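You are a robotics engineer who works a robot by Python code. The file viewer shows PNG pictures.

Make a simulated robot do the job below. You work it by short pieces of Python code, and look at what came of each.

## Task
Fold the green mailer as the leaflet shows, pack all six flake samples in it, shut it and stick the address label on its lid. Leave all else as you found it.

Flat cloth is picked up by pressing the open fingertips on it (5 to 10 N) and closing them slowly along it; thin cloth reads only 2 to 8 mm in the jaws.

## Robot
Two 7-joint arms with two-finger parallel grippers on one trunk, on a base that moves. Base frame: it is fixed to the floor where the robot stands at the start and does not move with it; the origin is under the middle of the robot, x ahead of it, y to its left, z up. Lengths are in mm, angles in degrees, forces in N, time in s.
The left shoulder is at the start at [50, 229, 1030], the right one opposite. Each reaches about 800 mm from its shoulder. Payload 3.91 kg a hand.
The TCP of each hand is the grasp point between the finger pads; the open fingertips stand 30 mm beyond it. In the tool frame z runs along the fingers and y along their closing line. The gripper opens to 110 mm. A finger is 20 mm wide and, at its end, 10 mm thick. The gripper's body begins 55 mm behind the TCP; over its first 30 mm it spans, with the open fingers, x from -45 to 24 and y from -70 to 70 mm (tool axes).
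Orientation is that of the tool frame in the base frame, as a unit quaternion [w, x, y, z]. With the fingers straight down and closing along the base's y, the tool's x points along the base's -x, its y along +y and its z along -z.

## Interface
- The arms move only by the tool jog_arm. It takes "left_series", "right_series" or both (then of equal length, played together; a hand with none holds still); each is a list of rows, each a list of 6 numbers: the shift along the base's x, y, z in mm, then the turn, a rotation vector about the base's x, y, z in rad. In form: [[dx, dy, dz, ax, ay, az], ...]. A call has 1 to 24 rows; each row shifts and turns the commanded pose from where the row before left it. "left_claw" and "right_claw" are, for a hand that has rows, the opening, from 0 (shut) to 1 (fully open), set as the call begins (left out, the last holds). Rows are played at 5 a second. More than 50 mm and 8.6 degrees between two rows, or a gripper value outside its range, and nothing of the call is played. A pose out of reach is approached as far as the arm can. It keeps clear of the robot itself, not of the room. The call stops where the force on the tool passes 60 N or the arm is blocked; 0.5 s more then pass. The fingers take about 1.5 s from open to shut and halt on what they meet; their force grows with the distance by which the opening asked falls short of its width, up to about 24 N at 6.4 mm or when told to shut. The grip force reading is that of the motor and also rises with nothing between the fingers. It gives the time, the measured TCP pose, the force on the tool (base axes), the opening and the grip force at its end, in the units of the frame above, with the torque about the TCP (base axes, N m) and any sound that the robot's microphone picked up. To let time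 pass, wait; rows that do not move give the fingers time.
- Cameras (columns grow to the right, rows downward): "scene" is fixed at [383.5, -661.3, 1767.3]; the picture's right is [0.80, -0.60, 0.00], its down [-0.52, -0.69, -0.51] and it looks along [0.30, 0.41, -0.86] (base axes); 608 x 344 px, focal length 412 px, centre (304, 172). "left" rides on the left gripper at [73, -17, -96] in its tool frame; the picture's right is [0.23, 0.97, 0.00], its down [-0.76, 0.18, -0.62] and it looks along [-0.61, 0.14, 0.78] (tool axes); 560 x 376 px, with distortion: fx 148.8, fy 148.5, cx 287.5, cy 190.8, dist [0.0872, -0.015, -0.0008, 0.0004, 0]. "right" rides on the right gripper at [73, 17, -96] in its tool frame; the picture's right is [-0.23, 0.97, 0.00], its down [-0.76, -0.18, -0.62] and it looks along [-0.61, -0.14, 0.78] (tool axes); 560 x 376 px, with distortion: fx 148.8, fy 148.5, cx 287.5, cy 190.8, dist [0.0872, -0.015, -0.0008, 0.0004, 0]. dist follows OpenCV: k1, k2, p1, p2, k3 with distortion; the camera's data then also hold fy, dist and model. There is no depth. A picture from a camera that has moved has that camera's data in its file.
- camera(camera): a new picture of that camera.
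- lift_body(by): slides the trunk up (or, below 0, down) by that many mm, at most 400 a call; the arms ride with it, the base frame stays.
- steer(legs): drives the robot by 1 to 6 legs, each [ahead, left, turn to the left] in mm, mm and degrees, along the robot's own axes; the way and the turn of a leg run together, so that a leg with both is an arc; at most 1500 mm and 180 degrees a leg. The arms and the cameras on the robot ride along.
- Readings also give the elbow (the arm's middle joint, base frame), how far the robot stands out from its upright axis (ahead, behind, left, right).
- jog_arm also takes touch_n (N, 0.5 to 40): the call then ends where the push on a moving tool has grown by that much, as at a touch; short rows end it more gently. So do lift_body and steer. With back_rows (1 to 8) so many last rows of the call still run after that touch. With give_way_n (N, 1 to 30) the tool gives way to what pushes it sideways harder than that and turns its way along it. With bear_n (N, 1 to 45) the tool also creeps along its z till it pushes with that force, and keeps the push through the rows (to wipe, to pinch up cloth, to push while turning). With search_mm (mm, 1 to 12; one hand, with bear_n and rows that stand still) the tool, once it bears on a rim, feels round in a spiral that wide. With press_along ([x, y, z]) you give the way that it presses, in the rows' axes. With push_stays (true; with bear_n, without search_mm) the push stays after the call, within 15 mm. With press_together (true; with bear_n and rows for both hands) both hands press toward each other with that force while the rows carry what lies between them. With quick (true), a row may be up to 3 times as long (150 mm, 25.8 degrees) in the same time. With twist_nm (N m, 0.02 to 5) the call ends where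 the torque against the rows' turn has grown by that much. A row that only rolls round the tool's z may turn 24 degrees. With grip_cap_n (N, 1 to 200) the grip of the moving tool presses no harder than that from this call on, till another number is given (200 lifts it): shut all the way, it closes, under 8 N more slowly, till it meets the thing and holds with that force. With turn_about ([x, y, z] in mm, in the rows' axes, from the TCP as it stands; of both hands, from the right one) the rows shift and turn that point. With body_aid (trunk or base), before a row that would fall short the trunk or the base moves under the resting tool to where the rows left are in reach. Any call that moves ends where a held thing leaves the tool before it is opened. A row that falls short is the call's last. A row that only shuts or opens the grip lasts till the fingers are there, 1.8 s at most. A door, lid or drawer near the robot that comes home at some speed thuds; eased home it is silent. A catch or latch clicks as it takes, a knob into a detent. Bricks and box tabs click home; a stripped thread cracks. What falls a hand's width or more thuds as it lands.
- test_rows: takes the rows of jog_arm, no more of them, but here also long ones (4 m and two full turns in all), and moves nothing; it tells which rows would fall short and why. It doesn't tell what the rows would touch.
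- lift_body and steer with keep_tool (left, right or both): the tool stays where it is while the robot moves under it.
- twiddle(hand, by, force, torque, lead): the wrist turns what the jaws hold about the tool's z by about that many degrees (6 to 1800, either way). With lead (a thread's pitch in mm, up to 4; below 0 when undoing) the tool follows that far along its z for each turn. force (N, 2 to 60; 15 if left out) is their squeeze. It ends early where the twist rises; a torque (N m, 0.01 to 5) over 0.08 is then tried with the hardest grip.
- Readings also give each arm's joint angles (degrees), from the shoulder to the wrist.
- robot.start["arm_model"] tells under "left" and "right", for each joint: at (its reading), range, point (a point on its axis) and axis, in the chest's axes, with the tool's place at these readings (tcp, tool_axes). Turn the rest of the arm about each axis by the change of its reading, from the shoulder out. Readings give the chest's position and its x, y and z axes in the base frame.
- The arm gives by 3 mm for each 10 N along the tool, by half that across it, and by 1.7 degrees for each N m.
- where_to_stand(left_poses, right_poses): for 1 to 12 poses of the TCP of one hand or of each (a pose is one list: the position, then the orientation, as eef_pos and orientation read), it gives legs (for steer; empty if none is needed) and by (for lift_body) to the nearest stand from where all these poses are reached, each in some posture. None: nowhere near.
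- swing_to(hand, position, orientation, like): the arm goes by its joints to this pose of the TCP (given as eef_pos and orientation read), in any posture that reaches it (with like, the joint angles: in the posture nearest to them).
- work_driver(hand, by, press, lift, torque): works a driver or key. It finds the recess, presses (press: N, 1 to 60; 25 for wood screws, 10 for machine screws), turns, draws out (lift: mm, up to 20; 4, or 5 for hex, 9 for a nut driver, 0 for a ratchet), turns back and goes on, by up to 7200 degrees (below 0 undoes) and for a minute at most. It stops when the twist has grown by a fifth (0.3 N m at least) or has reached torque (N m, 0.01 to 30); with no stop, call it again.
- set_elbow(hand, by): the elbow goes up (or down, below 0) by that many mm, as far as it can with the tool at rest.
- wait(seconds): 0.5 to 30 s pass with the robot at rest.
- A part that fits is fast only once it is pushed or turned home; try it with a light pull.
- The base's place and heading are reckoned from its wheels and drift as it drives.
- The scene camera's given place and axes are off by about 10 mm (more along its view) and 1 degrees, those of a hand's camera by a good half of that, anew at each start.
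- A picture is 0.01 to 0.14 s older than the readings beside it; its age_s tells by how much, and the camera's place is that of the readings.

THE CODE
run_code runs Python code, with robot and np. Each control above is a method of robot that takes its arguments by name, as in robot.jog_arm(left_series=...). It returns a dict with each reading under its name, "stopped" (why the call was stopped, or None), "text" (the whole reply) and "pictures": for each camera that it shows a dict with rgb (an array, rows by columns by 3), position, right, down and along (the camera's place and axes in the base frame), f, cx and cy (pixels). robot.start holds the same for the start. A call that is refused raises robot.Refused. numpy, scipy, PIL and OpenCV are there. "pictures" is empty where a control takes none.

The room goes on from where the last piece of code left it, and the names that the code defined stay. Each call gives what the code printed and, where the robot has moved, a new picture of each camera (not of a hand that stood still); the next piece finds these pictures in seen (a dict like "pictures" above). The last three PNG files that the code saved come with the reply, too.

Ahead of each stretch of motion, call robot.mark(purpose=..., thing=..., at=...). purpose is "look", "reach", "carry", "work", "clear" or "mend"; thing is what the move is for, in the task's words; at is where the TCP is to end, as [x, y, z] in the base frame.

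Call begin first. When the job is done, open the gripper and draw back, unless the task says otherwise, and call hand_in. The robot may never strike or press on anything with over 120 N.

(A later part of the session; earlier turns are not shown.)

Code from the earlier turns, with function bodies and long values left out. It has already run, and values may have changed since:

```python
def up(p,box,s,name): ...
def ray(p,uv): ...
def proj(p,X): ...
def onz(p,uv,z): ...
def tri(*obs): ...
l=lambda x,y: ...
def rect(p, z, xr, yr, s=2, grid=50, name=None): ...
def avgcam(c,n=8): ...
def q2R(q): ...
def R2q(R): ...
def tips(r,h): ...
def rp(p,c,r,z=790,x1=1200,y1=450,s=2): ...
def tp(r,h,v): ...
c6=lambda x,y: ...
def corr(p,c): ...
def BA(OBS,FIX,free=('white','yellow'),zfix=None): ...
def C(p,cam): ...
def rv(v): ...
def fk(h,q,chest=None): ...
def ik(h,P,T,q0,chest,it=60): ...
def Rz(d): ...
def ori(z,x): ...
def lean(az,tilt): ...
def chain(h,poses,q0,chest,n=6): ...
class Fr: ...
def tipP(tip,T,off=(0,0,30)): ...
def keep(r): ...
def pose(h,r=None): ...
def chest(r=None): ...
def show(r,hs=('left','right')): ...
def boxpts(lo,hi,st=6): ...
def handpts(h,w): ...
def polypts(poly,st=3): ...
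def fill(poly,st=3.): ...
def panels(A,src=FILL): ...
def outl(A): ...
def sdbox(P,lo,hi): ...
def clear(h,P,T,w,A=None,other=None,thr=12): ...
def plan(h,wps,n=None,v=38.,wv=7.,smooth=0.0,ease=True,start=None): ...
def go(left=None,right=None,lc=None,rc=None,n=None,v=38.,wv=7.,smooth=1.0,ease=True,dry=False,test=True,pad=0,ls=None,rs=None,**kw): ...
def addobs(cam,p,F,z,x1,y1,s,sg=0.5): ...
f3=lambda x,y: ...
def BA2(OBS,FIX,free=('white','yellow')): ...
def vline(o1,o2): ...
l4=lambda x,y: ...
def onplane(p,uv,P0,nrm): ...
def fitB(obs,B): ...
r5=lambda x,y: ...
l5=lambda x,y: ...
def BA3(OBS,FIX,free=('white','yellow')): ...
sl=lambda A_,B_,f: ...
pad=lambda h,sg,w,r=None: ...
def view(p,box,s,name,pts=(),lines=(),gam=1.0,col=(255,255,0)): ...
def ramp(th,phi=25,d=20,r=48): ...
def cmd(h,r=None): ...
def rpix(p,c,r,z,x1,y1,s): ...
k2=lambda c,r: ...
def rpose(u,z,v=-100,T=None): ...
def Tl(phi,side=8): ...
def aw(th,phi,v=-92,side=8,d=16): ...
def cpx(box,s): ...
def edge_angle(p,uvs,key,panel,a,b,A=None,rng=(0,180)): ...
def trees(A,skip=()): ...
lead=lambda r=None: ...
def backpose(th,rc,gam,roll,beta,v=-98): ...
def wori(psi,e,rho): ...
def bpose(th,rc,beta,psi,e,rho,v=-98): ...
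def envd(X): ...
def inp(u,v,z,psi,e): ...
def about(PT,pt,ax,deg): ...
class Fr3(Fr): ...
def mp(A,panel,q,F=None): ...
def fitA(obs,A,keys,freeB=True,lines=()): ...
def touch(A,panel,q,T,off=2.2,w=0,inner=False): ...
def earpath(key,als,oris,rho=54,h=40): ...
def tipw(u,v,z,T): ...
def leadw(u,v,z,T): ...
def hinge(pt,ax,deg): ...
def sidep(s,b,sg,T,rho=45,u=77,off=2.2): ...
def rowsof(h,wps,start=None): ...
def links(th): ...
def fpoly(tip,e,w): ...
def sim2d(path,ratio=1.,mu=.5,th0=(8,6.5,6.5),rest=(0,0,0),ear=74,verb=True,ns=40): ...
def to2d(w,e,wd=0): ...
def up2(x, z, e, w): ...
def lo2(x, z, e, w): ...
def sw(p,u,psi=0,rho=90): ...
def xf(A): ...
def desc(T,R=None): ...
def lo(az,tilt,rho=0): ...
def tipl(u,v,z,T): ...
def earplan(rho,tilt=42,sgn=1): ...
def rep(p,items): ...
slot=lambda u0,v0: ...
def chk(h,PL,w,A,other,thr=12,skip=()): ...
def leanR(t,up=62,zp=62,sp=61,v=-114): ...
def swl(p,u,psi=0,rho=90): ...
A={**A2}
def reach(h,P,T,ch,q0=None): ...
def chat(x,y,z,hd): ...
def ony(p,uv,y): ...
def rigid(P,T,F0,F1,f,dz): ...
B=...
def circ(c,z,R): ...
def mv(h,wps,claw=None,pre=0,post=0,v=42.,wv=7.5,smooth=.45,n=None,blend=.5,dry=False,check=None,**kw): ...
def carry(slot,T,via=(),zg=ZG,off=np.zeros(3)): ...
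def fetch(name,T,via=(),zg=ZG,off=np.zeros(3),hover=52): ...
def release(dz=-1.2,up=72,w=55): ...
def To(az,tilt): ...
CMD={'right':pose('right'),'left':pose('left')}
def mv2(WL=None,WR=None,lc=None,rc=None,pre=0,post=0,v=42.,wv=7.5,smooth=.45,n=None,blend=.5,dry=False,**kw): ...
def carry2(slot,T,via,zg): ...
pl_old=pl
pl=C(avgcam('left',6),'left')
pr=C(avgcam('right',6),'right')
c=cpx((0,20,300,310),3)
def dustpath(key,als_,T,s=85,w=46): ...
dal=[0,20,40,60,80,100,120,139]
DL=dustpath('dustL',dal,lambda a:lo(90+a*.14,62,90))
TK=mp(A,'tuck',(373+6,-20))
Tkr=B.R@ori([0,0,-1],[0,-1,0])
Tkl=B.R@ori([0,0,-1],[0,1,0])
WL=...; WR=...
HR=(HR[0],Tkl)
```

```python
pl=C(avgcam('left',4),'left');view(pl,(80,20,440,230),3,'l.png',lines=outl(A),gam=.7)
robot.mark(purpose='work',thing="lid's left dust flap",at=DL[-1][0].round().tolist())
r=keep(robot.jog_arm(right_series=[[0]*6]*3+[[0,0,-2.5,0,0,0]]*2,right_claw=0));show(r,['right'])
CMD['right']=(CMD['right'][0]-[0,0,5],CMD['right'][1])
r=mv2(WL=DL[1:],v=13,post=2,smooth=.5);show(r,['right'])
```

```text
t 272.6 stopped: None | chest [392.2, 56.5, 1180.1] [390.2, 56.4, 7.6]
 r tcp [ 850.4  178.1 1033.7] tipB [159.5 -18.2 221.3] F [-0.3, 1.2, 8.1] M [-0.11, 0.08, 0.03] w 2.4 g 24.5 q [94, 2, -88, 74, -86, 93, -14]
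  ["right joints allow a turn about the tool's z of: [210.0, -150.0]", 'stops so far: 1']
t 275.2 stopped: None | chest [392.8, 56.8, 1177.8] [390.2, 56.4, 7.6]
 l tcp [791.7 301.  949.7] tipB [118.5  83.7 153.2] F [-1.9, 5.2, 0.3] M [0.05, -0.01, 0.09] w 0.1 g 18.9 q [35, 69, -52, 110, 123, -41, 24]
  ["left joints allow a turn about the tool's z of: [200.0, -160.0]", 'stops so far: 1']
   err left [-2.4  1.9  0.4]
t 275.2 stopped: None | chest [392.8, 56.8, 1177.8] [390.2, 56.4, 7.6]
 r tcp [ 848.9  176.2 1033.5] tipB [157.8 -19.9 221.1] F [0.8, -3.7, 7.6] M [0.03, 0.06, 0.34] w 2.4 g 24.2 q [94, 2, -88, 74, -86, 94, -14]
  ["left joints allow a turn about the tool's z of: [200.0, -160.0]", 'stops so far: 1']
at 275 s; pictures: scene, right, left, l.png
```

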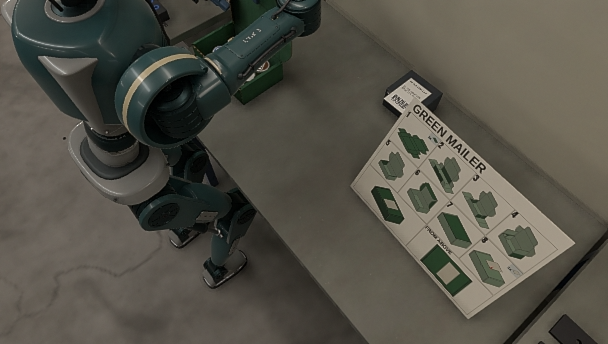

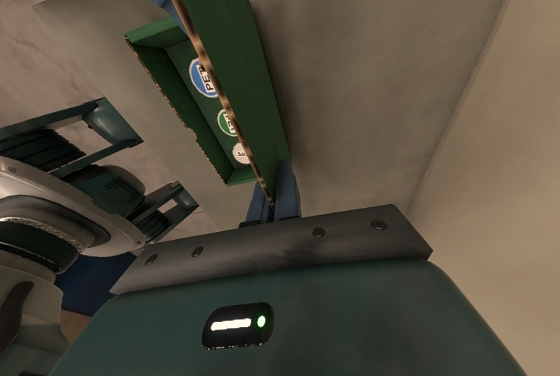

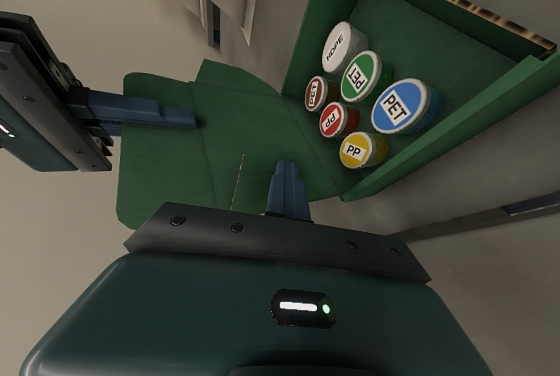

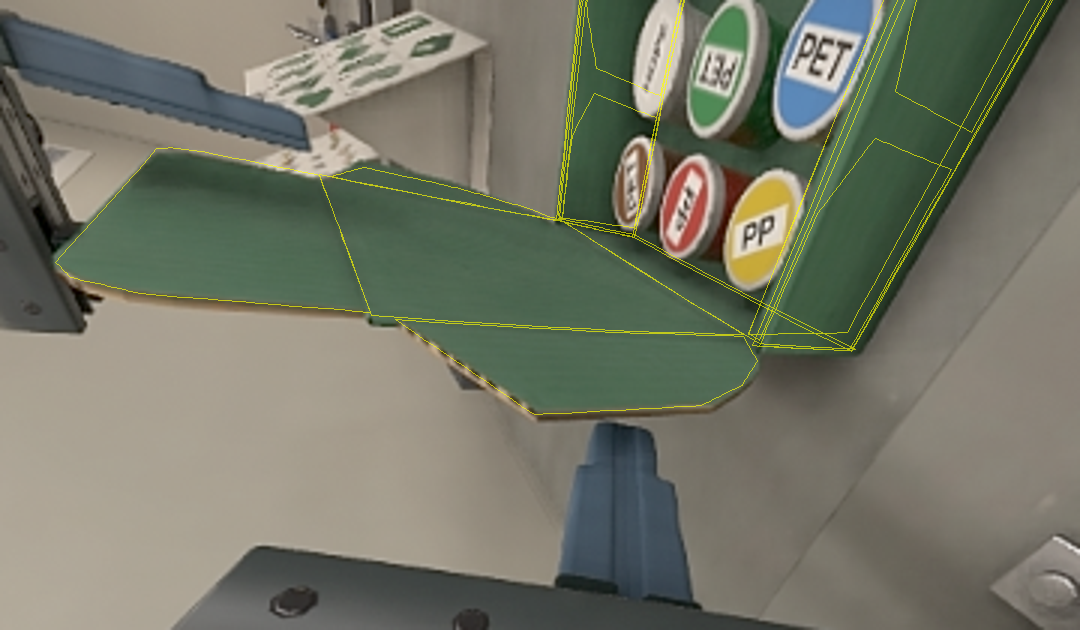

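```python
pl=C(avgcam('left',6),'left');pr=C(avgcam('right',4),'right')
A1={**A,'dustL':136}
view(pl,(100,40,460,250),3,'l.png',lines=outl(A1),gam=.55)
view(pl,(100,40,460,250),3,'l2.png',gam=.55)
view(pr,(100,0,340,240),4,'r.png',lines=outl(A1),gam=.6)
```

```text
at 275 s; pictures: l.png, l2.png, r.png
```

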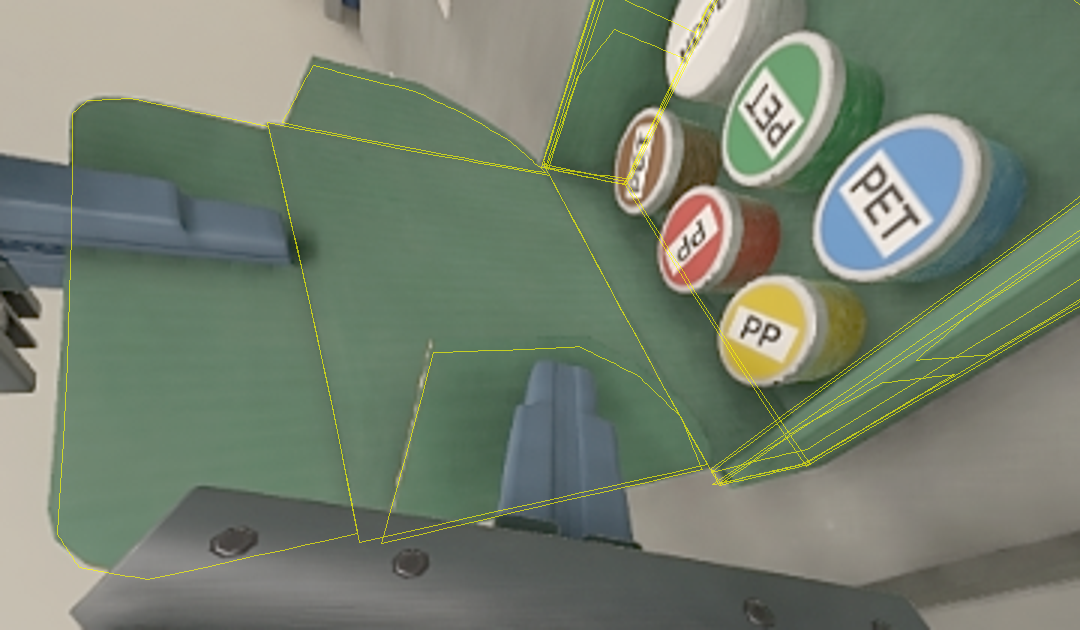

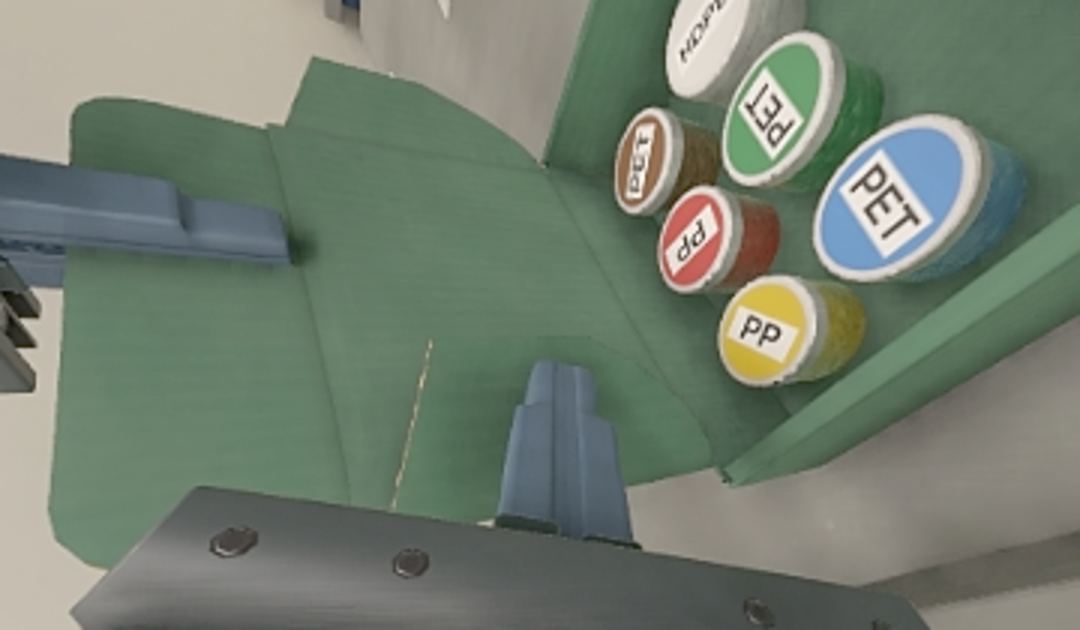

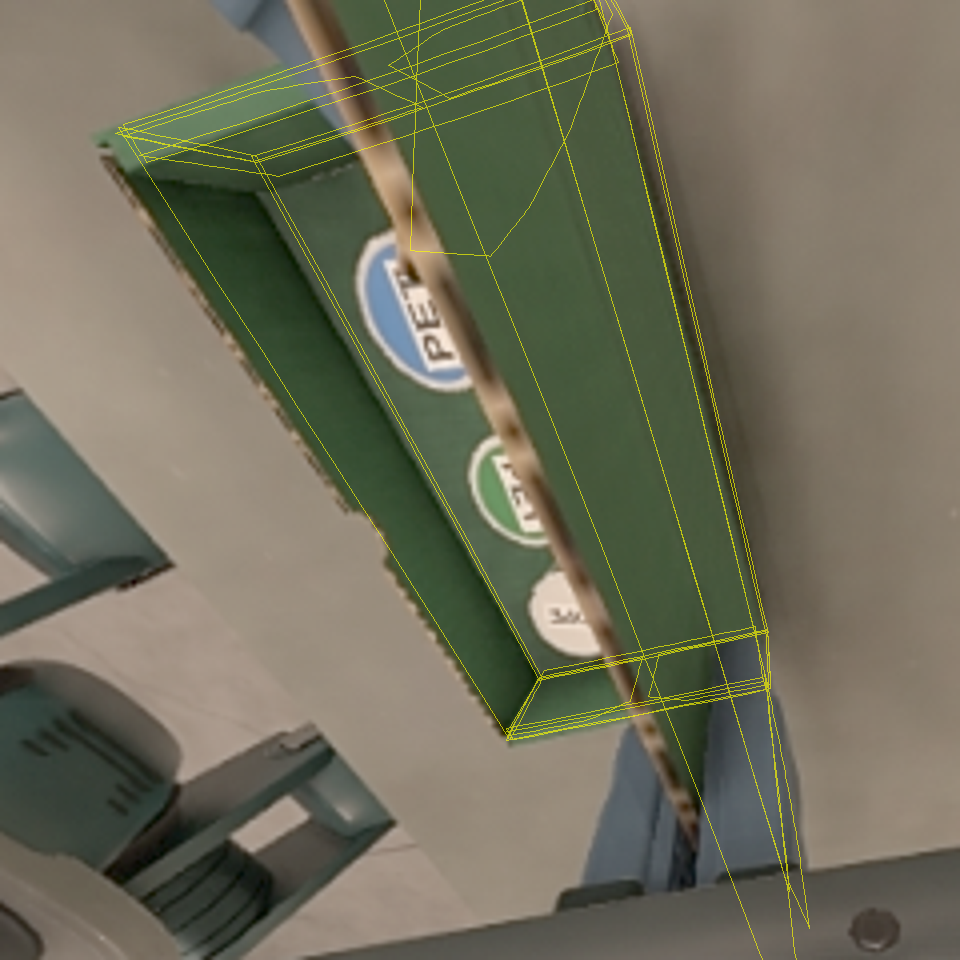

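```python
robot.mark(purpose='clear',thing="lid's left dust flap",at=DL[4][0].round().tolist())
r=mv2(WL=[DL[6],DL[5],(DL[4][0]+B.d([-3,14,6]),DL[4][1])],v=16,smooth=.5)
pl=C(avgcam('left',4),'left');pr=C(avgcam('right',4),'right')
A['dustL']=93
view(pl,(100,20,460,250),3,'l.png',lines=outl(A),gam=.55)
view(pr,(100,0,340,240),4,'r.png',lines=outl(A),gam=.6)
DR=dustpath('dustR',dal,lambda a:wori(-a*.14,28,0))
HL=(mp(A,'tuck',(373+9,20))+[0,0,30],Tkl)
WR=[(CMD['right'][0]+[0,0,72],Tkl),(B.p(165,-130,320),wori(0,72,0)),(B.p(178,-235,235),wori(0,42,0)),tipw(180,-195,165,wori(0,28,0)),DR[0]]
WL=[(CMD['left'][0]+B.d([0,25,25]),CMD['left'][1]),(B.p(125,190,270),lo(95,42,115)),(B.p(150,120,345),lo(92,16,155)),(HL[0]+B.d([0,8,78]),Tkl),HL]
PL=mv2(WL,WR,dry=True,v=36,n=19)
chk('right',PL['right'][2:],40,A,None);chk('left',PL['left'],40,A,None)
print([{k:v for k,v in clear('right',*a,40,None,other=(*b,40)).items()} for a,b in zip(PL['right'],PL['left'])])
print(robot.test_rows(right_series=rowsof('right',WR+DR[1:],CMD['right']))['text'])
for a,w in zip(dal,DR): print(a,clear('right',*w,0,{**A,'dustR':a},other=(*HL,3),thr=14))
```

```text
t 276.7 stopped: None | chest [392.9, 56.4, 1177.8] [390.2, 56.4, 7.6]
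 l tcp [784.6 357.6 956.4] tipB [111.7 139.6 160. ] F [-0.4, 1.6, 0.1] M [0.0, 0.02, -0.01] w 0.1 g 18.3 q [34, 70, -46, 100, 134, -59, 9]
  ["left joints allow a turn about the tool's z of: [190.0, -170.0]", 'stops so far: 1']
   err left [ 0.4 -1.1  0.8]
19 every row is in reach
    {'fing:dustR': (0, 17)}
    {}
[{}, {}, {}, {}, {}, {}, {}, {}, {}, {}, {}, {}, {}, {}, {}, {}, {}, {}, {}, {}]
every row is in reach
0 {'fing:dustR': 5}
20 {'fing:dustR': 3}
40 {'fing:dustR': 3}
60 {'fing:dustR': 3}
80 {'fing:dustR': 3}
100 {'fing:dustR': 3}
120 {'fing:dustR': 2}
139 {'fing:dustR': 3}
at 277 s; pictures: scene, left, l.png, r.png
```

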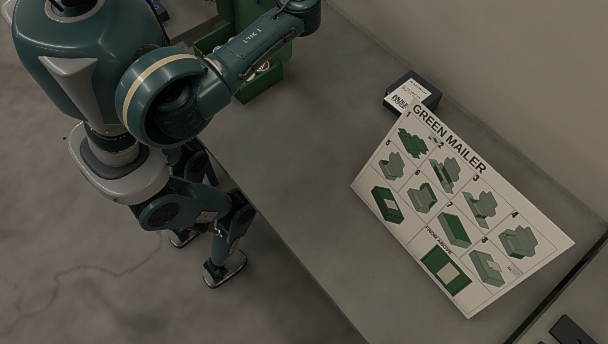

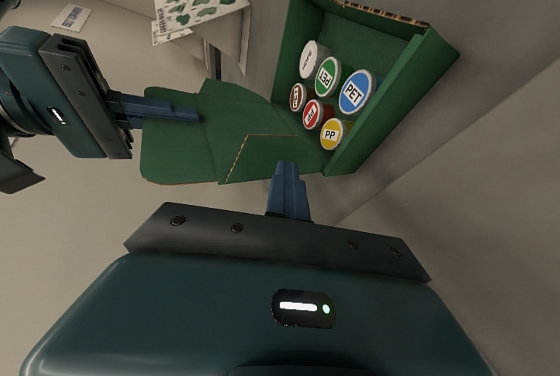

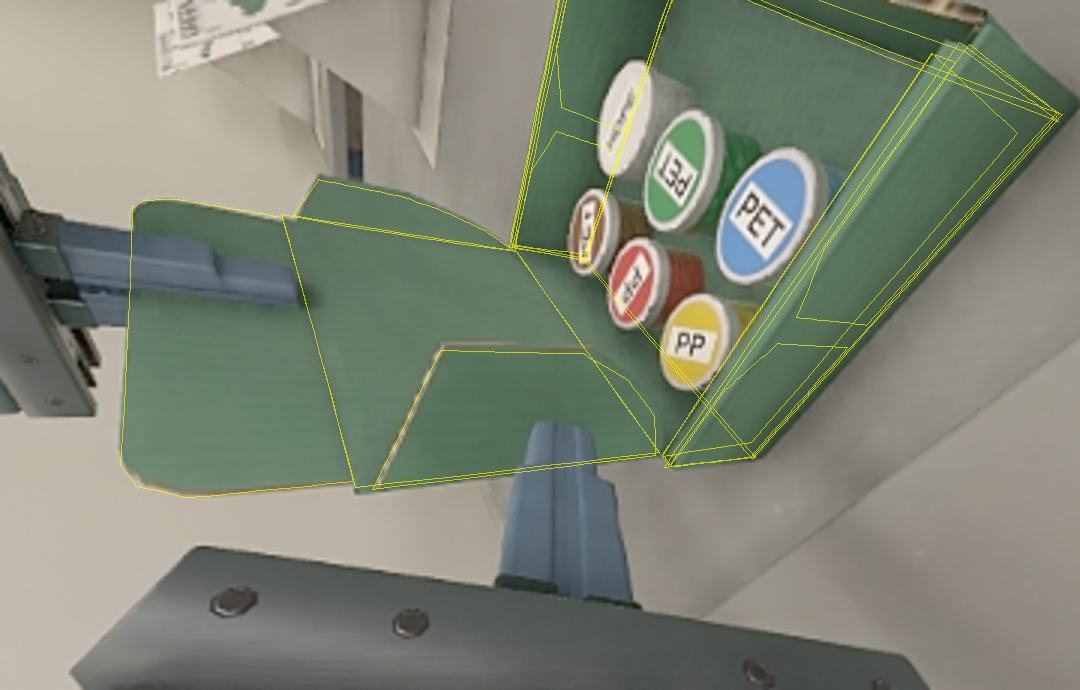

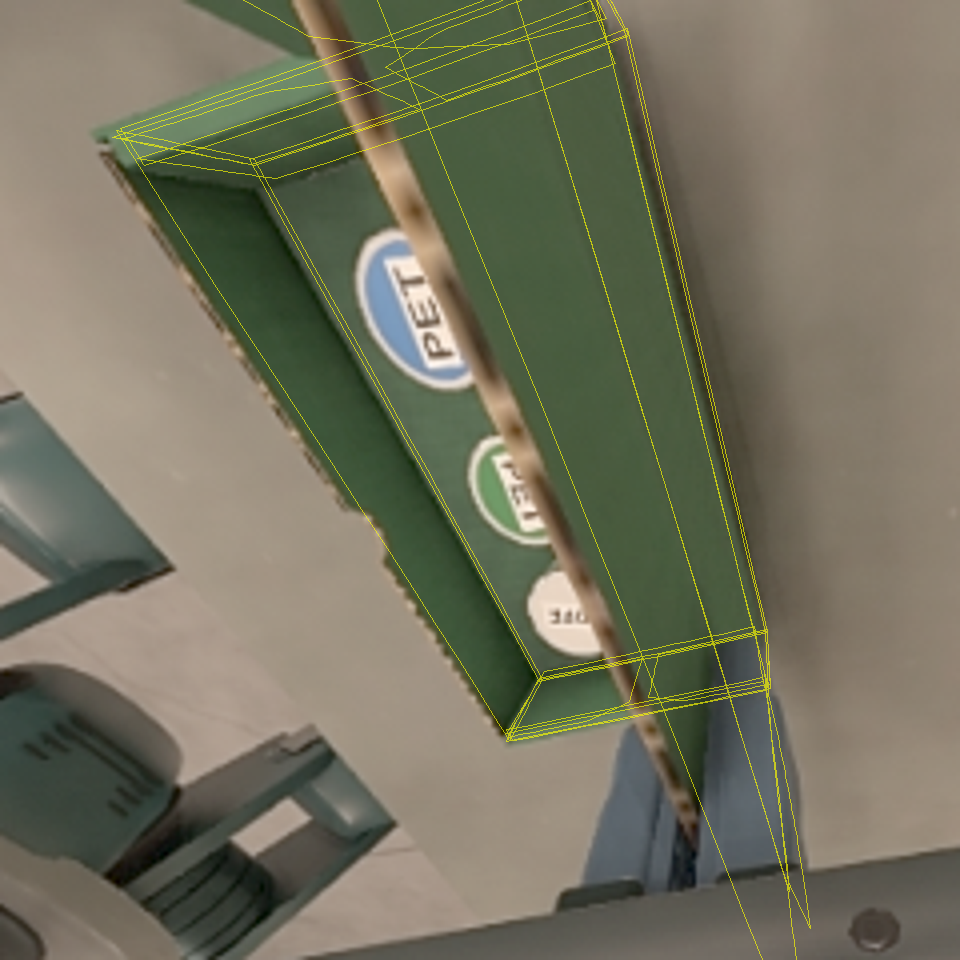

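```python
A['dustL']=96
B=Fr(B.o+B.d([-1,1,0]),B.yaw+.4)
DR=dustpath('dustR',dal,lambda a:wori(-a*.14,28,0));HL=(mp(A,'tuck',(373+9,20))+[0,0,30],Tkl)
robot.mark(purpose='reach',thing="lid's right dust flap, with the lid held from above",at=DR[0][0].round().tolist())
r=mv2(WL[:3]+[(HL[0]+B.d([0,14,82]),Tkl)],WR[:3],lc=40,rc=24,v=38,n=14,pre=1)
r=mv2([(HL[0]+B.d([0,2,55]),Tkl),HL],[tipw(182,-198,168,wori(0,28,0)),(DR[0][0]+B.d([3,0,0]),DR[0][1])],rc=0,v=24)
pl=C(avgcam('left',4),'left');pr=C(avgcam('right',4),'right')
view(pr,(100,0,460,240),3,'r.png',lines=outl(A),gam=.6)
```

```text
Traceback (most recent call last):
  File "code152", line 5, in <module>
    r=mv2(WL[:3]+[(HL[0]+B.d([0,14,82]),Tkl)],WR[:3],lc=40,rc=24,v=38,n=14,pre=1)
  File "code140", line 8, in mv2
    assert len(rows)<=24 and np.linalg.norm(rows[:,:3],axis=1).max()<=50 and np.linalg.norm(rows[:,3:],axis=1).max()<=np.radians(8.6),(h,len(rows),np.linalg.norm(rows[:,:3],axis=1).max(),np.degrees(np.linalg.norm(rows[:,3:],axis=1).max()))
           ^^^^^^^^^^^^^^^^^^^^^^^^^^^^^^^^^^^^^^^^^^^^^^^^^^^^^^^^^^^^^^^^^^^^^^^^^^^^^^^^^^^^^^^^^^^^^^^^^^^^^^^^^^^^^^^^^^^^^^^^^^
AssertionError: ('left', 15, np.float64(25.625797768343617), np.float64(9.48480824296022))
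at 277 s; pictures: none, as the robot has not moved
```

```python
r=mv2(WL[:3]+[(HL[0]+B.d([0,14,82]),Tkl)],WR[:3],lc=40,rc=24,v=38,n=17,pre=1)
r=mv2([(HL[0]+B.d([0,2,55]),Tkl),HL],[tipw(182,-198,168,wori(0,28,0)),(DR[0][0]+B.d([3,0,0]),DR[0][1])],rc=0,v=24)
pl=C(avgcam('left',4),'left');pr=C(avgcam('right',4),'right')
view(pr,(100,0,460,240),3,'r.png',lines=outl(A),gam=.6)
```

```text
t 281.6 stopped: None | chest [392.4, 55.9, 1177.0] [390.2, 56.4, 7.6]
 l tcp [ 843.8  232.4 1120.3] tipB [158.   34.5 307.9] F [0.4, 0.0, 0.0] M [0.03, -0.01, 0.04] w 40.0 g 0.1 q [101, 30, -81, 91, 100, -104, -30]
 r tcp [ 882.2  -38.1 1017.2] tipB [ 175.5 -216.   214.7] F [-0.6, 0.0, -1.1] M [0.0, 0.0, -0.02] w 24.6 g 0.1 q [66, 56, -64, 100, -66, 65, -52]
  ["left joints allow a turn about the tool's z of: [140.0, -230.0]", "right joints allow a turn about the tool's z of: [230.0, -120.0]", 'stops so far: 1']
   err left [-1.2  0.4  0.3]
   err right [-1.8 -1.1 -0.2]
t 283.3 stopped: None | chest [392.5, 55.6, 1176.9] [390.2, 56.4, 7.6]
 l tcp [ 846.8  217.  1037.7] tipB [159.7  19.  225.3] F [0.3, 0.3, -0.4] M [0.04, 0.03, -0.03] w 40.0 g 0.1 q [94, 29, -86, 94, 94, -96, -28]
 r tcp [883.7  18.  946.5] tipB [ 181.3 -155.9  150. ] F [0.5, 0.0, 0.1] M [0.0, 0.02, -0.02] w 0.1 g 16.3 q [54, 49, -65, 93, -58, 52, -68]
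  ["left joints allow a turn about the tool's z of: [140.0, -200.0]", "right joints allow a turn about the tool's z of: [300.0, -110.0]", 'stops so far: 1']
   err left [ 0.7 -1.1 -0.3]
   err right [ 2.   0.3 -0.9]
at 283 s; pictures: scene, right, left, r.png
```

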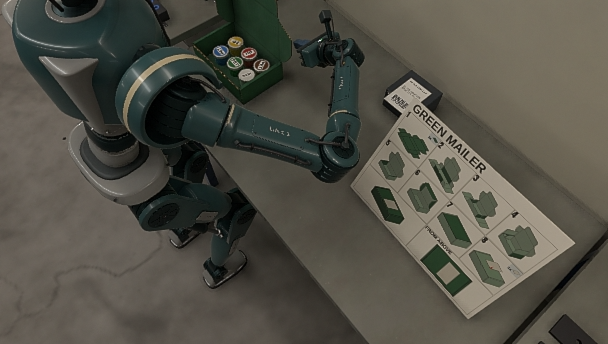

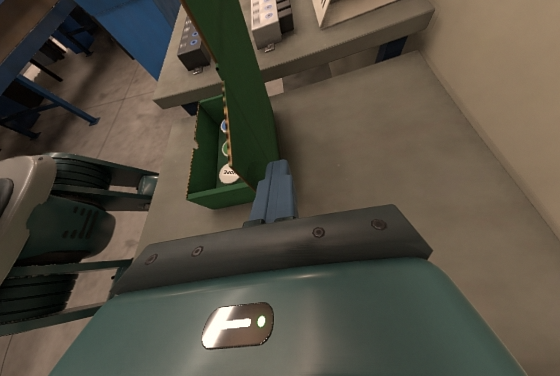

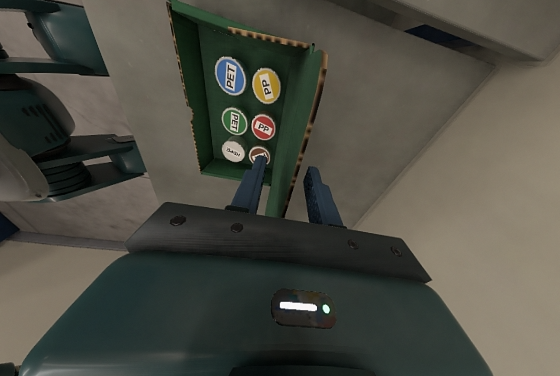

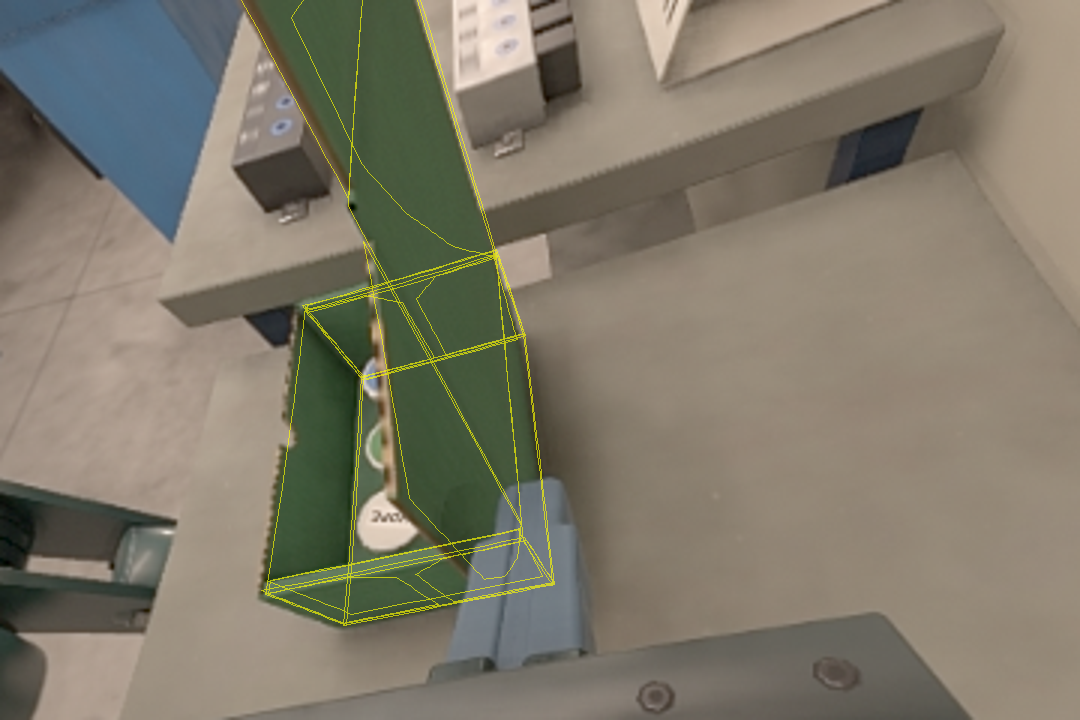

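```python
print(r['right_elbow'])
DR=dustpath('dustR',[0,20,40,60,80,100,120,138],lambda a:wori(-a*.14,28,0))
robot.mark(purpose='work',thing="lid's right dust flap",at=DR[-1][0].round().tolist())
r=keep(robot.jog_arm(left_series=[[0]*6]*3+[[0,0,-3,0,0,0]]*2,left_claw=0));show(r,['left'])
CMD['left']=(CMD['left'][0]-[0,0,6],CMD['left'][1])
r=mv2(WR=DR[1:],v=13,post=2,smooth=.5);show(r,['left']);print(r['right_elbow'])
robot.mark(purpose='clear',thing="lid's right dust flap",at=DR[4][0].round().tolist())
r=mv2(WR=[DR[6],DR[5],(DR[4][0]+B.d([-3,-14,0]),DR[4][1])],v=16,smooth=.5)
pl=C(avgcam('left',4),'left');pr=C(avgcam('right',4),'right');ps=C(avgcam('scene',4),'scene')
A['dustR']=95
view(pr,(100,0,460,240),3,'r.png',lines=outl(A),gam=.6)
view(pl,(140,0,380,240),4,'l.png',lines=outl(A),gam=.6)
```

```text
[683.6, -357.8, 1057.3]
t 285.2 stopped: None | chest [393.2, 55.8, 1177.6] [390.2, 56.4, 7.6]
 l tcp [ 846.   217.5 1037.5] tipB [159.2  19.5 225.1] F [0.7, -0.2, 9.4] M [0.06, -0.01, 0.04] w 2.4 g 24.3 q [94, 29, -86, 95, 94, -95, -28]
  ["left joints allow a turn about the tool's z of: [140.0, -200.0]", 'stops so far: 1']
t 288.0 stopped: None | chest [393.2, 55.3, 1180.2] [390.2, 56.4, 7.6]
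 r tcp [807.9  84.2 947.8] tipB [119.5 -85.7 151. ] F [0.7, -4.9, 0.0] M [-0.03, -0.02, -0.12] w 0.1 g 16.4 q [52, 50, -75, 121, -119, 28, 2]
  ["right joints allow a turn about the tool's z of: [210.0, -230.0]", 'stops so far: 1']
   err right [-0.3 -3.4 -1.6]
t 288.0 stopped: None | chest [393.2, 55.3, 1180.2] [390.2, 56.4, 7.6]
 l tcp [ 846.3  217.4 1037.4] tipB [159.4  19.3 225. ] F [-1.1, 0.1, 10.8] M [0.01, 0.05, -0.14] w 2.4 g 24.7 q [94, 29, -86, 94, 94, -95, -29]
  ["right joints allow a turn about the tool's z of: [210.0, -230.0]", 'stops so far: 1']
[674.2, -364.1, 1050.6]
t 290.2 stopped: None | chest [393.3, 55.9, 1179.5] [390.2, 56.4, 7.6]
 r tcp [806.6  26.9 950. ] tipB [ 110.2 -141.6  153.5] F [0.5, 0.8, -0.3] M [0.03, 0.02, 0.02] w 0.1 g 16.2 q [55, 60, -77, 118, -77, 26, -42]
  ["right joints allow a turn about the tool's z of: [330.0, -130.0]", 'stops so far: 1']
   err right [-0.9 -1.   0.4]
at 290 s; pictures: scene, right, left, r.png, l.png
```

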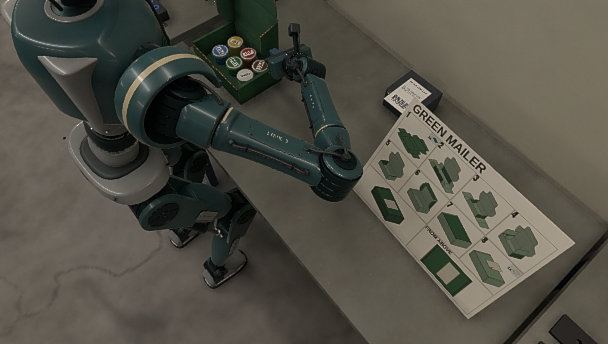

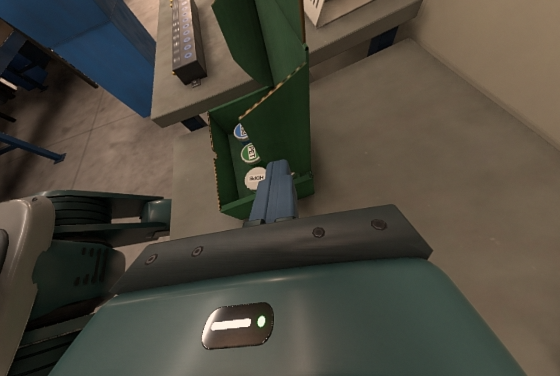

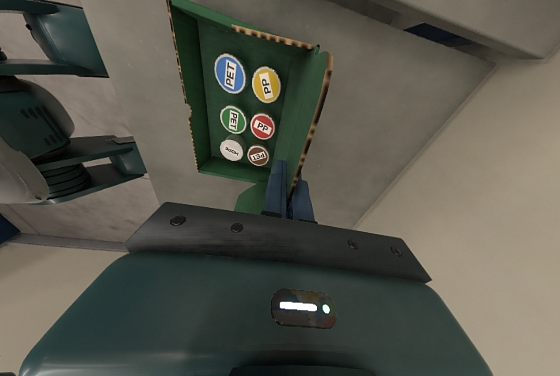

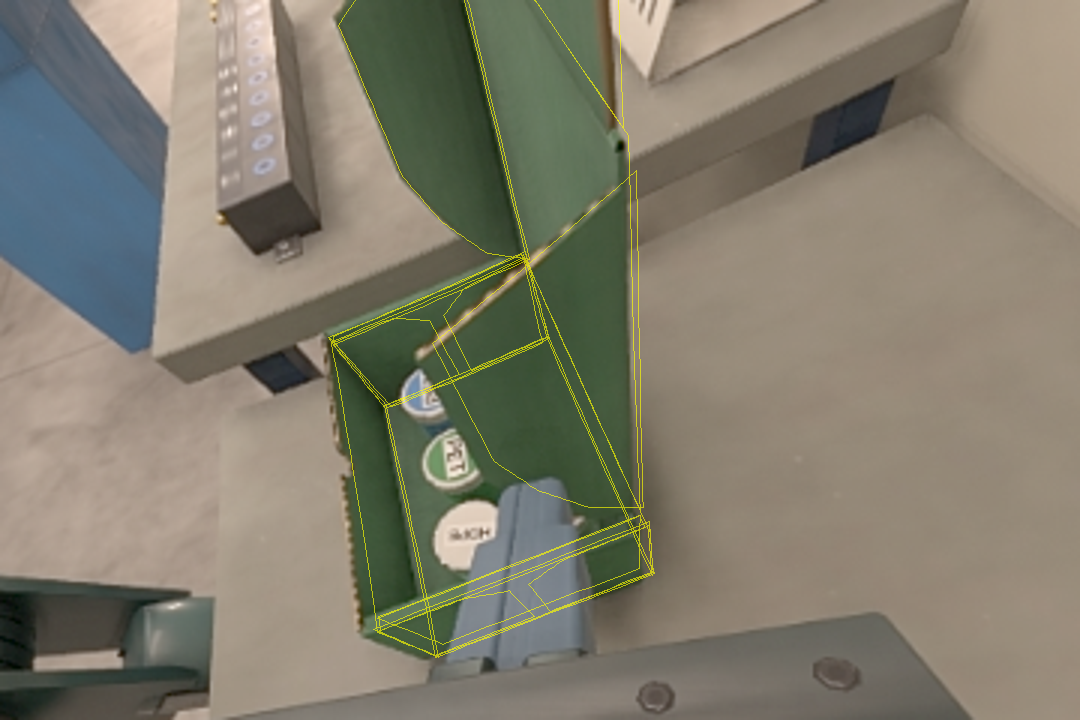

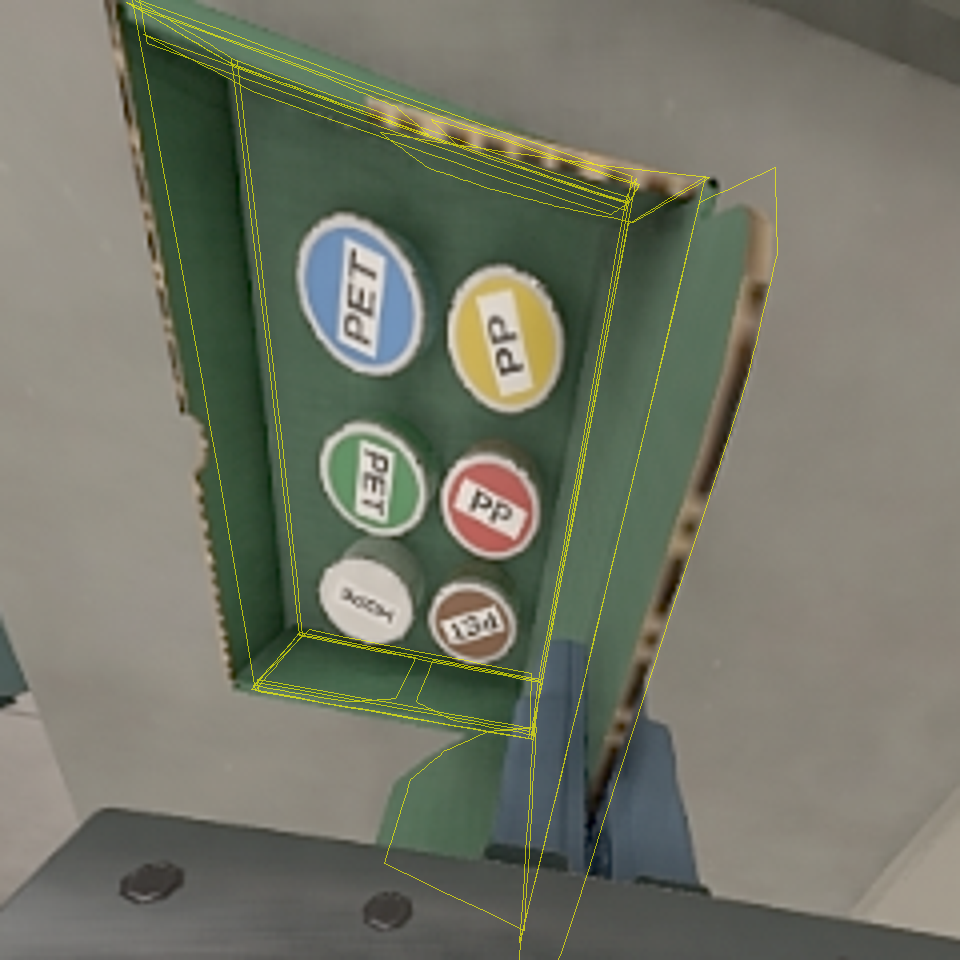

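```python
cl=cpx((140,0,380,240),4);cr=cpx((100,0,460,240),3);cs=cpx((170,0,320,130),7)
view(ps,(170,0,320,130),7,'s.png',lines=outl(A),gam=.7)
obs=[(pl,'base',(0,-112),cl(292,632)),(pl,'front',(-68,-116),cl(233,680)),(pl,'base',(155,-112),cl(523,680)),(pl,'base',(0,112),cl(230,72)),(pl,'front',(-68,0),cl(194,445)),
 (pr,'base',(0,-123,-2),cr(428,657)),(pr,'base',(155,-123,-2),cr(650,575)),(pr,'front',(-68,-116),cr(360,622)),(pr,'front',(-68,116),cr(325,342))]
B2,A2=fitA(obs,A,['front'])
def simL(path,restL=0,restT=60,th0=(0,60),mu=.7,ns=25,wall=-3.,verb=True):
    from scipy.optimize import minimize
    H=np.array([155,68.]);L=(150,62);th=np.radians(th0).astype(float);rest=np.radians([restL,restT]).astype(float);lim=np.radians(44);k=np.array([250,245])/lim
    def lk(th):
        a=np.cumsum(th);d=np.stack([-np.sin(a),np.cos(a)],1);return np.vstack([H,H+np.cumsum(d*np.array(L)[:,None],0)]),d,np.stack([np.cos(a),np.sin(a)],1)
    def fg(x):
        t=np.radians(x[2]);z=np.array([np.sin(t),-np.cos(t)]);y=np.array([np.cos(t),np.sin(t)]);w=x[3]
        return [(np.array(x[:2]),z,y,w/2,w/2+10),(np.array(x[:2]),z,y,-w/2-10,-w/2),(np.array([wall,67.]),np.array([0,1.]),np.array([1.,0]),-1.4,1.4)]
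    def cont(th,F):
        J,d,n=lk(th);C_=[]
        for fi,(tip,z,y,a,b) in enumerate(F):
            for c in(a,b):
                p=tip+y*c
                for i in range(2):
                    s=(p-J[i])@d[i];h=(p-J[i])@n[i]-1.4
                    if -.5<=s<=L[i]+.5 and -5<h<0: C_.append((i,p,-n[i],-h,(fi,0,c)))
            for j in(1,2):
                q=J[j]-tip;s=q@z;t=q@y
                if -(85 if fi<2 else 67)<s<1.4 and a-1.4<t<b+1.4:
                    m=min([(1.4-s,z),(t-a+1.4,-y),(b+1.4-t,y)],key=lambda x:x[0]);C_.append((j-1,J[j],m[1],m[0],(fi,s,t)))
        return J,d,n,C_
    Fp=fg(path[0]);out=[];mn=99
    for p0,p1 in zip(path[:-1],path[1:]):
        for t in np.linspace(0,1,ns+1)[1:]:
            F=fg(np.array(p0)*(1-t)+np.array(p1)*t);J,d,n,Cp=cont(th,Fp);fr=[]
            for (i,p,nn,pen,(fi,s,tt)) in Cp:
                tip,z,y,_,_=F[fi];fr.append((i,(p-J[i])@d[i],tip+z*s+y*tt-(p-J[i]-d[i]*((p-J[i])@d[i])),np.array([-nn[1],nn[0]]),20*pen*(mu if fi<2 else .5)))
            def E(v):
                J,d,n,C_=cont(v,F);x_=np.abs(v-rest)
                e=(k*np.where(x_<lim,x_**2/2,lim*(x_-lim/2))).sum()+sum(10*c[3]**2 for c in C_)+.3*(J[1,1]+J[0,1])/2
                for (i,s,pp,tn,N) in fr: e+=N*np.sqrt(((J[i]+d[i]*s-pp)@tn)**2+.01)
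                return e
            th=minimize(E,th,method='Nelder-Mead',options=dict(xatol=1e-4,fatol=1e-3,initial_simplex=np.vstack([th,th+np.eye(2)*.008]))).x
            rest=np.clip(rest,th-lim,th+lim);Fp=F;J=lk(th)[0]
            if 62<J[2,1]<72: mn=min(mn,J[2,0])
        J,d,n,C_=cont(th,F)
        out.append('(%2.0f,%3.0f|%s)'%(*np.degrees(th),','.join('%s%d:%.0f'%('bfw'[c[4][0]],c[0],(c[1]-J[c[0]])@d[c[0]]) for c in C_)))
    if verb: print(restT,mu,' '.join(out),'tip u at wall top %.0f'%mn,'rests',np.degrees(rest).round())
def roof(psi,tau,tilt,w,d=None):
    # hand pose with the front fingertip's pad corner on the tuck and the back fingertip on the lid
    H=np.array([155,68.]);a,b,t=np.radians([psi,psi+tau,tilt]);dl=np.array([-np.sin(a),np.cos(a)]);dt=np.array([-np.sin(b),np.cos(b)])
    nl=np.array([np.cos(a),np.sin(a)]);nt=np.array([np.cos(b),np.sin(b)]);y=np.array([np.cos(t),np.sin(t)]);K=H+150*dl
    if d is None:
        s,d=np.linalg.solve(np.stack([-dl,-dt],1),w*y-1.4*nl+1.4*nt)
    else: s=0
    pf=K+d*dt+1.4*nt;c=pf+y*w/2
    return (c[0],c[1],tilt,w),round(s),round(d)
for st in((45,72,0,72),(55,85,5,72),(62,100,10,72),(66,107,12,72),(70,107,12,72)): print(st,roof(*st))
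```

```text
B [686.1 188.8 782.4] 3.58 {'front': 85.8} res [-0.5 -3.2  0.6 -0.8  3.1 -2.2  0.   0.3  0.1 -1.5  0.9  1.4 -0.3  2.   0.2  1.7 -0.4 -0.4]
(45, 72, 0, 72) ((np.float64(37.5075828435722), np.float64(151.47231614375016), 0, 72), 33, 53)
(55, 85, 5, 72) ((np.float64(37.88004844889747), np.float64(123.46820129956645), 5, 72), 50, 45)
(62, 100, 10, 72) ((np.float64(43.2857386193284), np.float64(103.88305355875616), 10, 72), 63, 43)
(66, 107, 12, 72) ((np.float64(46.62927120451034), np.float64(94.6194496967661), 12, 72), 69, 42)
(70, 107, 12, 72) ((np.float64(45.87228353908971), np.float64(88.90767052734391), 12, 72), 71, 38)
at 290 s; pictures: s.png
```

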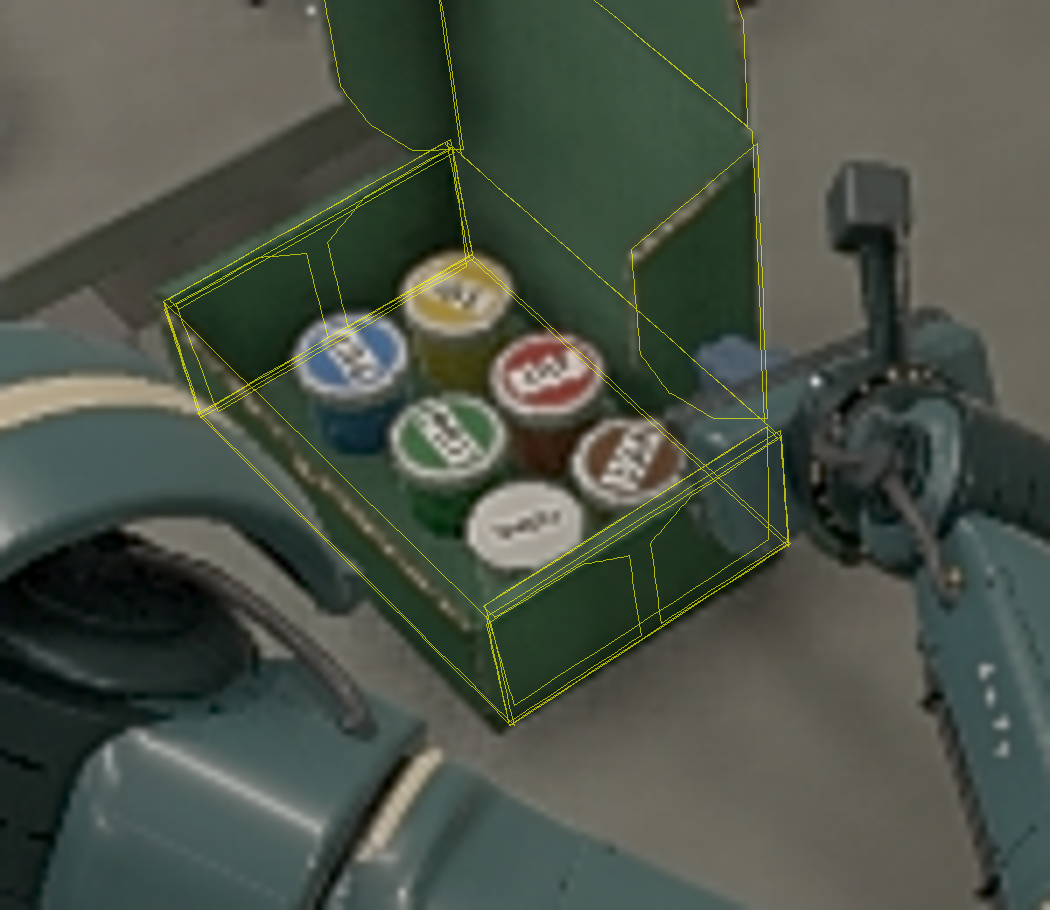

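```python
B=Fr([686.2,188,782.4],3.5);A['front']=86
CP=[roof(-1,58,4,72,46)[0],roof(12,62,2,72,46)[0],roof(28,67,0,72,46)[0],roof(43,73,1,72,47)[0],roof(54,85,5,72)[0],roof(61,100,10,72)[0],roof(65.5,107,12,72)[0],roof(70,107,12,72)[0],(34,86,6,72),(30,80,0,72),(29,69,0,72)]
print(np.round(CP))
for rt in(52,60,66):
    for mu in(.5,.8): simL([tuple(np.array(CP[0])+[0,12,0,0])]+CP,0,rt,(0,rt),mu)
for du,dz in((3,0),(-3,0),(0,3),(0,-3)): print(du,dz,end=' ');simL([tuple(np.array(p)+[du,dz,0,0]) for p in [tuple(np.array(CP[0])+[0,12,0,0])]+CP],0,59,(0,59),.7)
```

```text
[[156. 247.   4.  72.]
 [116. 230.   2.  72.]
 [ 75. 198.   0.  72.]
 [ 46. 159.   1.  72.]
 [ 38. 125.   5.  72.]
 [ 44. 106.  10.  72.]
 [ 47.  95.  12.  72.]
 [ 46.  89.  12.  72.]
 [ 34.  86.   6.  72.]
 [ 30.  80.   0.  72.]
 [ 29.  69.   0.  72.]]
52 0.5 ( 3, 54|f1:45) (16, 56|f1:47) (31, 59|f1:49,f1:39) (46, 66|f1:39) (57, 80|f1:38) (63, 99|f1:38) (67,107|f1:39) (70,106|b0:79,f1:39) (76, 95|b0:88,w1:62) (83, 91|b0:90,w1:62) (90, 85|b0:90,b0:80,w1:62) tip u at wall top 5 rests [46. 63.]
52 0.8 ( 3, 55|f1:46) (16, 55|f1:46) (31, 58|f1:48) (47, 65|f1:38) (57, 80|f1:38) (64, 98|f1:37) (68,107|f1:38) (70,106|b0:79,f1:39) (76, 95|b0:88,w1:62) (83, 91|b0:90,w1:62) (90, 85|b0:90,b0:80,w1:62) tip u at wall top 4 rests [46. 63.]
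60 0.5 ( 1, 60|f1:50) (13, 64|f1:54) (28, 67|f1:46) (43, 73|f1:48) (54, 85|b0:101,f1:46) (61,100|b0:88,f1:45) (65,107|b0:81,f1:43) (70,106|b0:79,f1:39) (76, 95|b0:88,w1:62) (83, 91|b0:90,w1:62) (90, 85|b0:90,b0:80,w1:62) tip u at wall top 9 rests [46. 63.]
60 0.8 ( 1, 61|) (13, 63|f1:53) (29, 66|f1:45) (44, 72|f1:46) (54, 85|f1:46) (61,100|b0:88,f1:45) (65,107|b0:81,f1:43) (70,106|b0:79,f1:39) (76, 95|b0:88,w1:62) (83, 91|b0:90,w1:62) (90, 85|b0:90,b0:80,w1:62) tip u at wall top 9 rests [46. 63.]
66 0.5 ( 0, 66|) (10, 69|f1:60) (25, 74|f1:54) (39, 79|b0:117,f1:56) (54, 85|b0:101,f1:46) (61,100|b0:88,f1:45) (65,107|b0:81,f1:43) (70,107|b0:79,f1:39) (76, 95|b0:88,w1:62) (83, 91|b0:90,w1:62) (90, 85|b0:90,b0:80,w1:62) tip u at wall top 9 rests [46. 66.]
66 0.8 ( 0, 66|) (10, 69|f1:60) (26, 72|f1:52) (40, 78|f1:54) (54, 85|b0:101,f1:46) (61,100|b0:88,f1:45) (65,107|b0:81,f1:43) (70,107|b0:79,f1:39) (76, 95|b0:88,w1:62) (83, 91|b0:90,w1:62) (90, 85|b0:90,b0:80,w1:62) tip u at wall top 9 rests [46. 66.]
3 0 59 0.7 ( 0, 59|f1:48) (13, 62|f1:50) (29, 65|f1:41) (44, 72|f1:41) (55, 86|f1:41) (62,103|f1:41) (66,111|f1:42) (69,111|b0:76,f1:41) (76, 95|b0:85,w1:62) (83, 91|b0:87,w1:62) (90, 85|b0:87,b0:77,w1:62) tip u at wall top 12 rests [46. 67.]
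-3 0 59 0.7 ( 1, 60|f1:51) (14, 62|f1:55) (29, 65|f1:48) (43, 71|f1:49) (55, 81|b0:103,f1:46) (62, 96|b0:90,f1:43) (66,103|b0:84,f1:42) (70,102|b0:82,f1:37) (77, 94|b0:91,w1:62) (83, 91|b0:93,w1:62) (90, 85|b0:93,b0:83,w1:62) tip u at wall top 4 rests [46. 59.]
0 3 59 0.7 ( 0, 59|) (12, 62|f1:56) (27, 65|f1:48) (42, 72|f1:49) (53, 84|b0:103,f1:48) (59, 99|b0:89,f1:46) (63,106|b0:82,f1:45) (68,106|b0:80,f1:41) (75, 95|b0:89,w1:62) (81, 92|b0:90,w1:62) (88, 87|b0:90,w1:62) tip u at wall top 8 rests [44. 62.]
0 -3 59 0.7 ( 2, 61|f1:46) (15, 62|f1:49) (30, 65|f1:40) (46, 71|f1:41) (57, 84|f1:41) (63,100|f1:41) (67,107|b0:80,f1:41) (72,107|b0:78,f1:37) (78, 94|b0:87,w1:62) (85, 90|b0:89,w1:62) (92, 67|b0:80) tip u at wall top 6 rests [48. 63.]
at 290 s; pictures: none, as the robot has not moved
```

```python
Th=wori(-12,22,0)
def heel(u,v,z,T): return tipP(B.p(u,v,z),T,(-10,0,30)),T
WR=[heel(80,-142,112,wori(-12,25,0)),heel(56,-122,84,Th),heel(55,-119.5,72,Th)]
PL=mv2(WR=WR,dry=True,v=22);chk('right',PL['right'],0,A,(*pose('left'),3))
print([B.inv(WR[-1][0]+Th@np.array([x,y,30])).round(1) for x in(-10,10) for y in(-10,10)])
robot.mark(purpose='reach',thing="mailer's right wall, to hold the box",at=WR[-1][0].round().tolist())
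r=mv2(WR=WR,v=22)
r=keep(robot.jog_arm(right_series=[[0,0,-2.5,0,0,0]]*2+[[0]*6]*2,bear_n=20,push_stays=True,press_along=[0,0,-1]));show(r);print(r['right_elbow'])
P,T=pose('right');print([B.inv(P+T@np.array([x,y,30])).round(1) for x in(-10,10) for y in(-10,10)])
```

```text
6 every row is in reach
    {'fing:feR': (5, 6), 'fing:sideR': (3, 6), 'fing:spR': (5, 6), 'fing:inR': (6, 6)}
[array([  45.2, -117.4,   72. ]), array([  64.8, -121.6,   72. ]), array([  46.8, -110.1,   90.5]), array([  66.3, -114.3,   90.5])]
t 291.8 stopped: None | chest [393.3, 55.9, 1179.5] [390.2, 56.4, 7.6]
 r tcp [746.9  48.5 874.9] tipB [  57.7 -115.8   81.1] F [0.8, -0.7, 0.2] M [-0.01, 0.01, 0.0] w 0.1 g 16.8 q [40, 57, -82, 119, -82, 10, -51]
  ["right joints allow a turn about the tool's z of: [360.0, -120.0]", 'stops so far: 1']
   err right [ 2.1  0.2 -0. ]
t 292.9 stopped: None | chest [391.8, 54.7, 1179.7] [390.2, 56.4, 7.6]
 l tcp [ 845.5  217.4 1037.5] tipB [160.9  19.7 225.1] F [-0.1, 0.6, 11.4] M [0.1, 0.04, -0.13] w 2.4 g 23.7 q [93, 29, -86, 95, 93, -95, -28]
 r tcp [746.9  48.7 872.2] tipB [  58.  -115.3   79.1] F [0.2, -4.2, 18.8] M [0.35, -0.06, -0.01] w 0.1 g 16.5 q [36, 56, -78, 118, -77, 10, -58]
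  ["right joints allow a turn about the tool's z of: [360.0, -120.0]", 'stops so far: 1']
[620.5, -396.5, 1028.8]
[array([  47.6, -116.8,   69.7]), array([  67.1, -120.9,   69.8]), array([  48.9, -109.8,   88.4]), array([  68.5, -113.9,   88.5])]
at 293 s; pictures: scene, right
```

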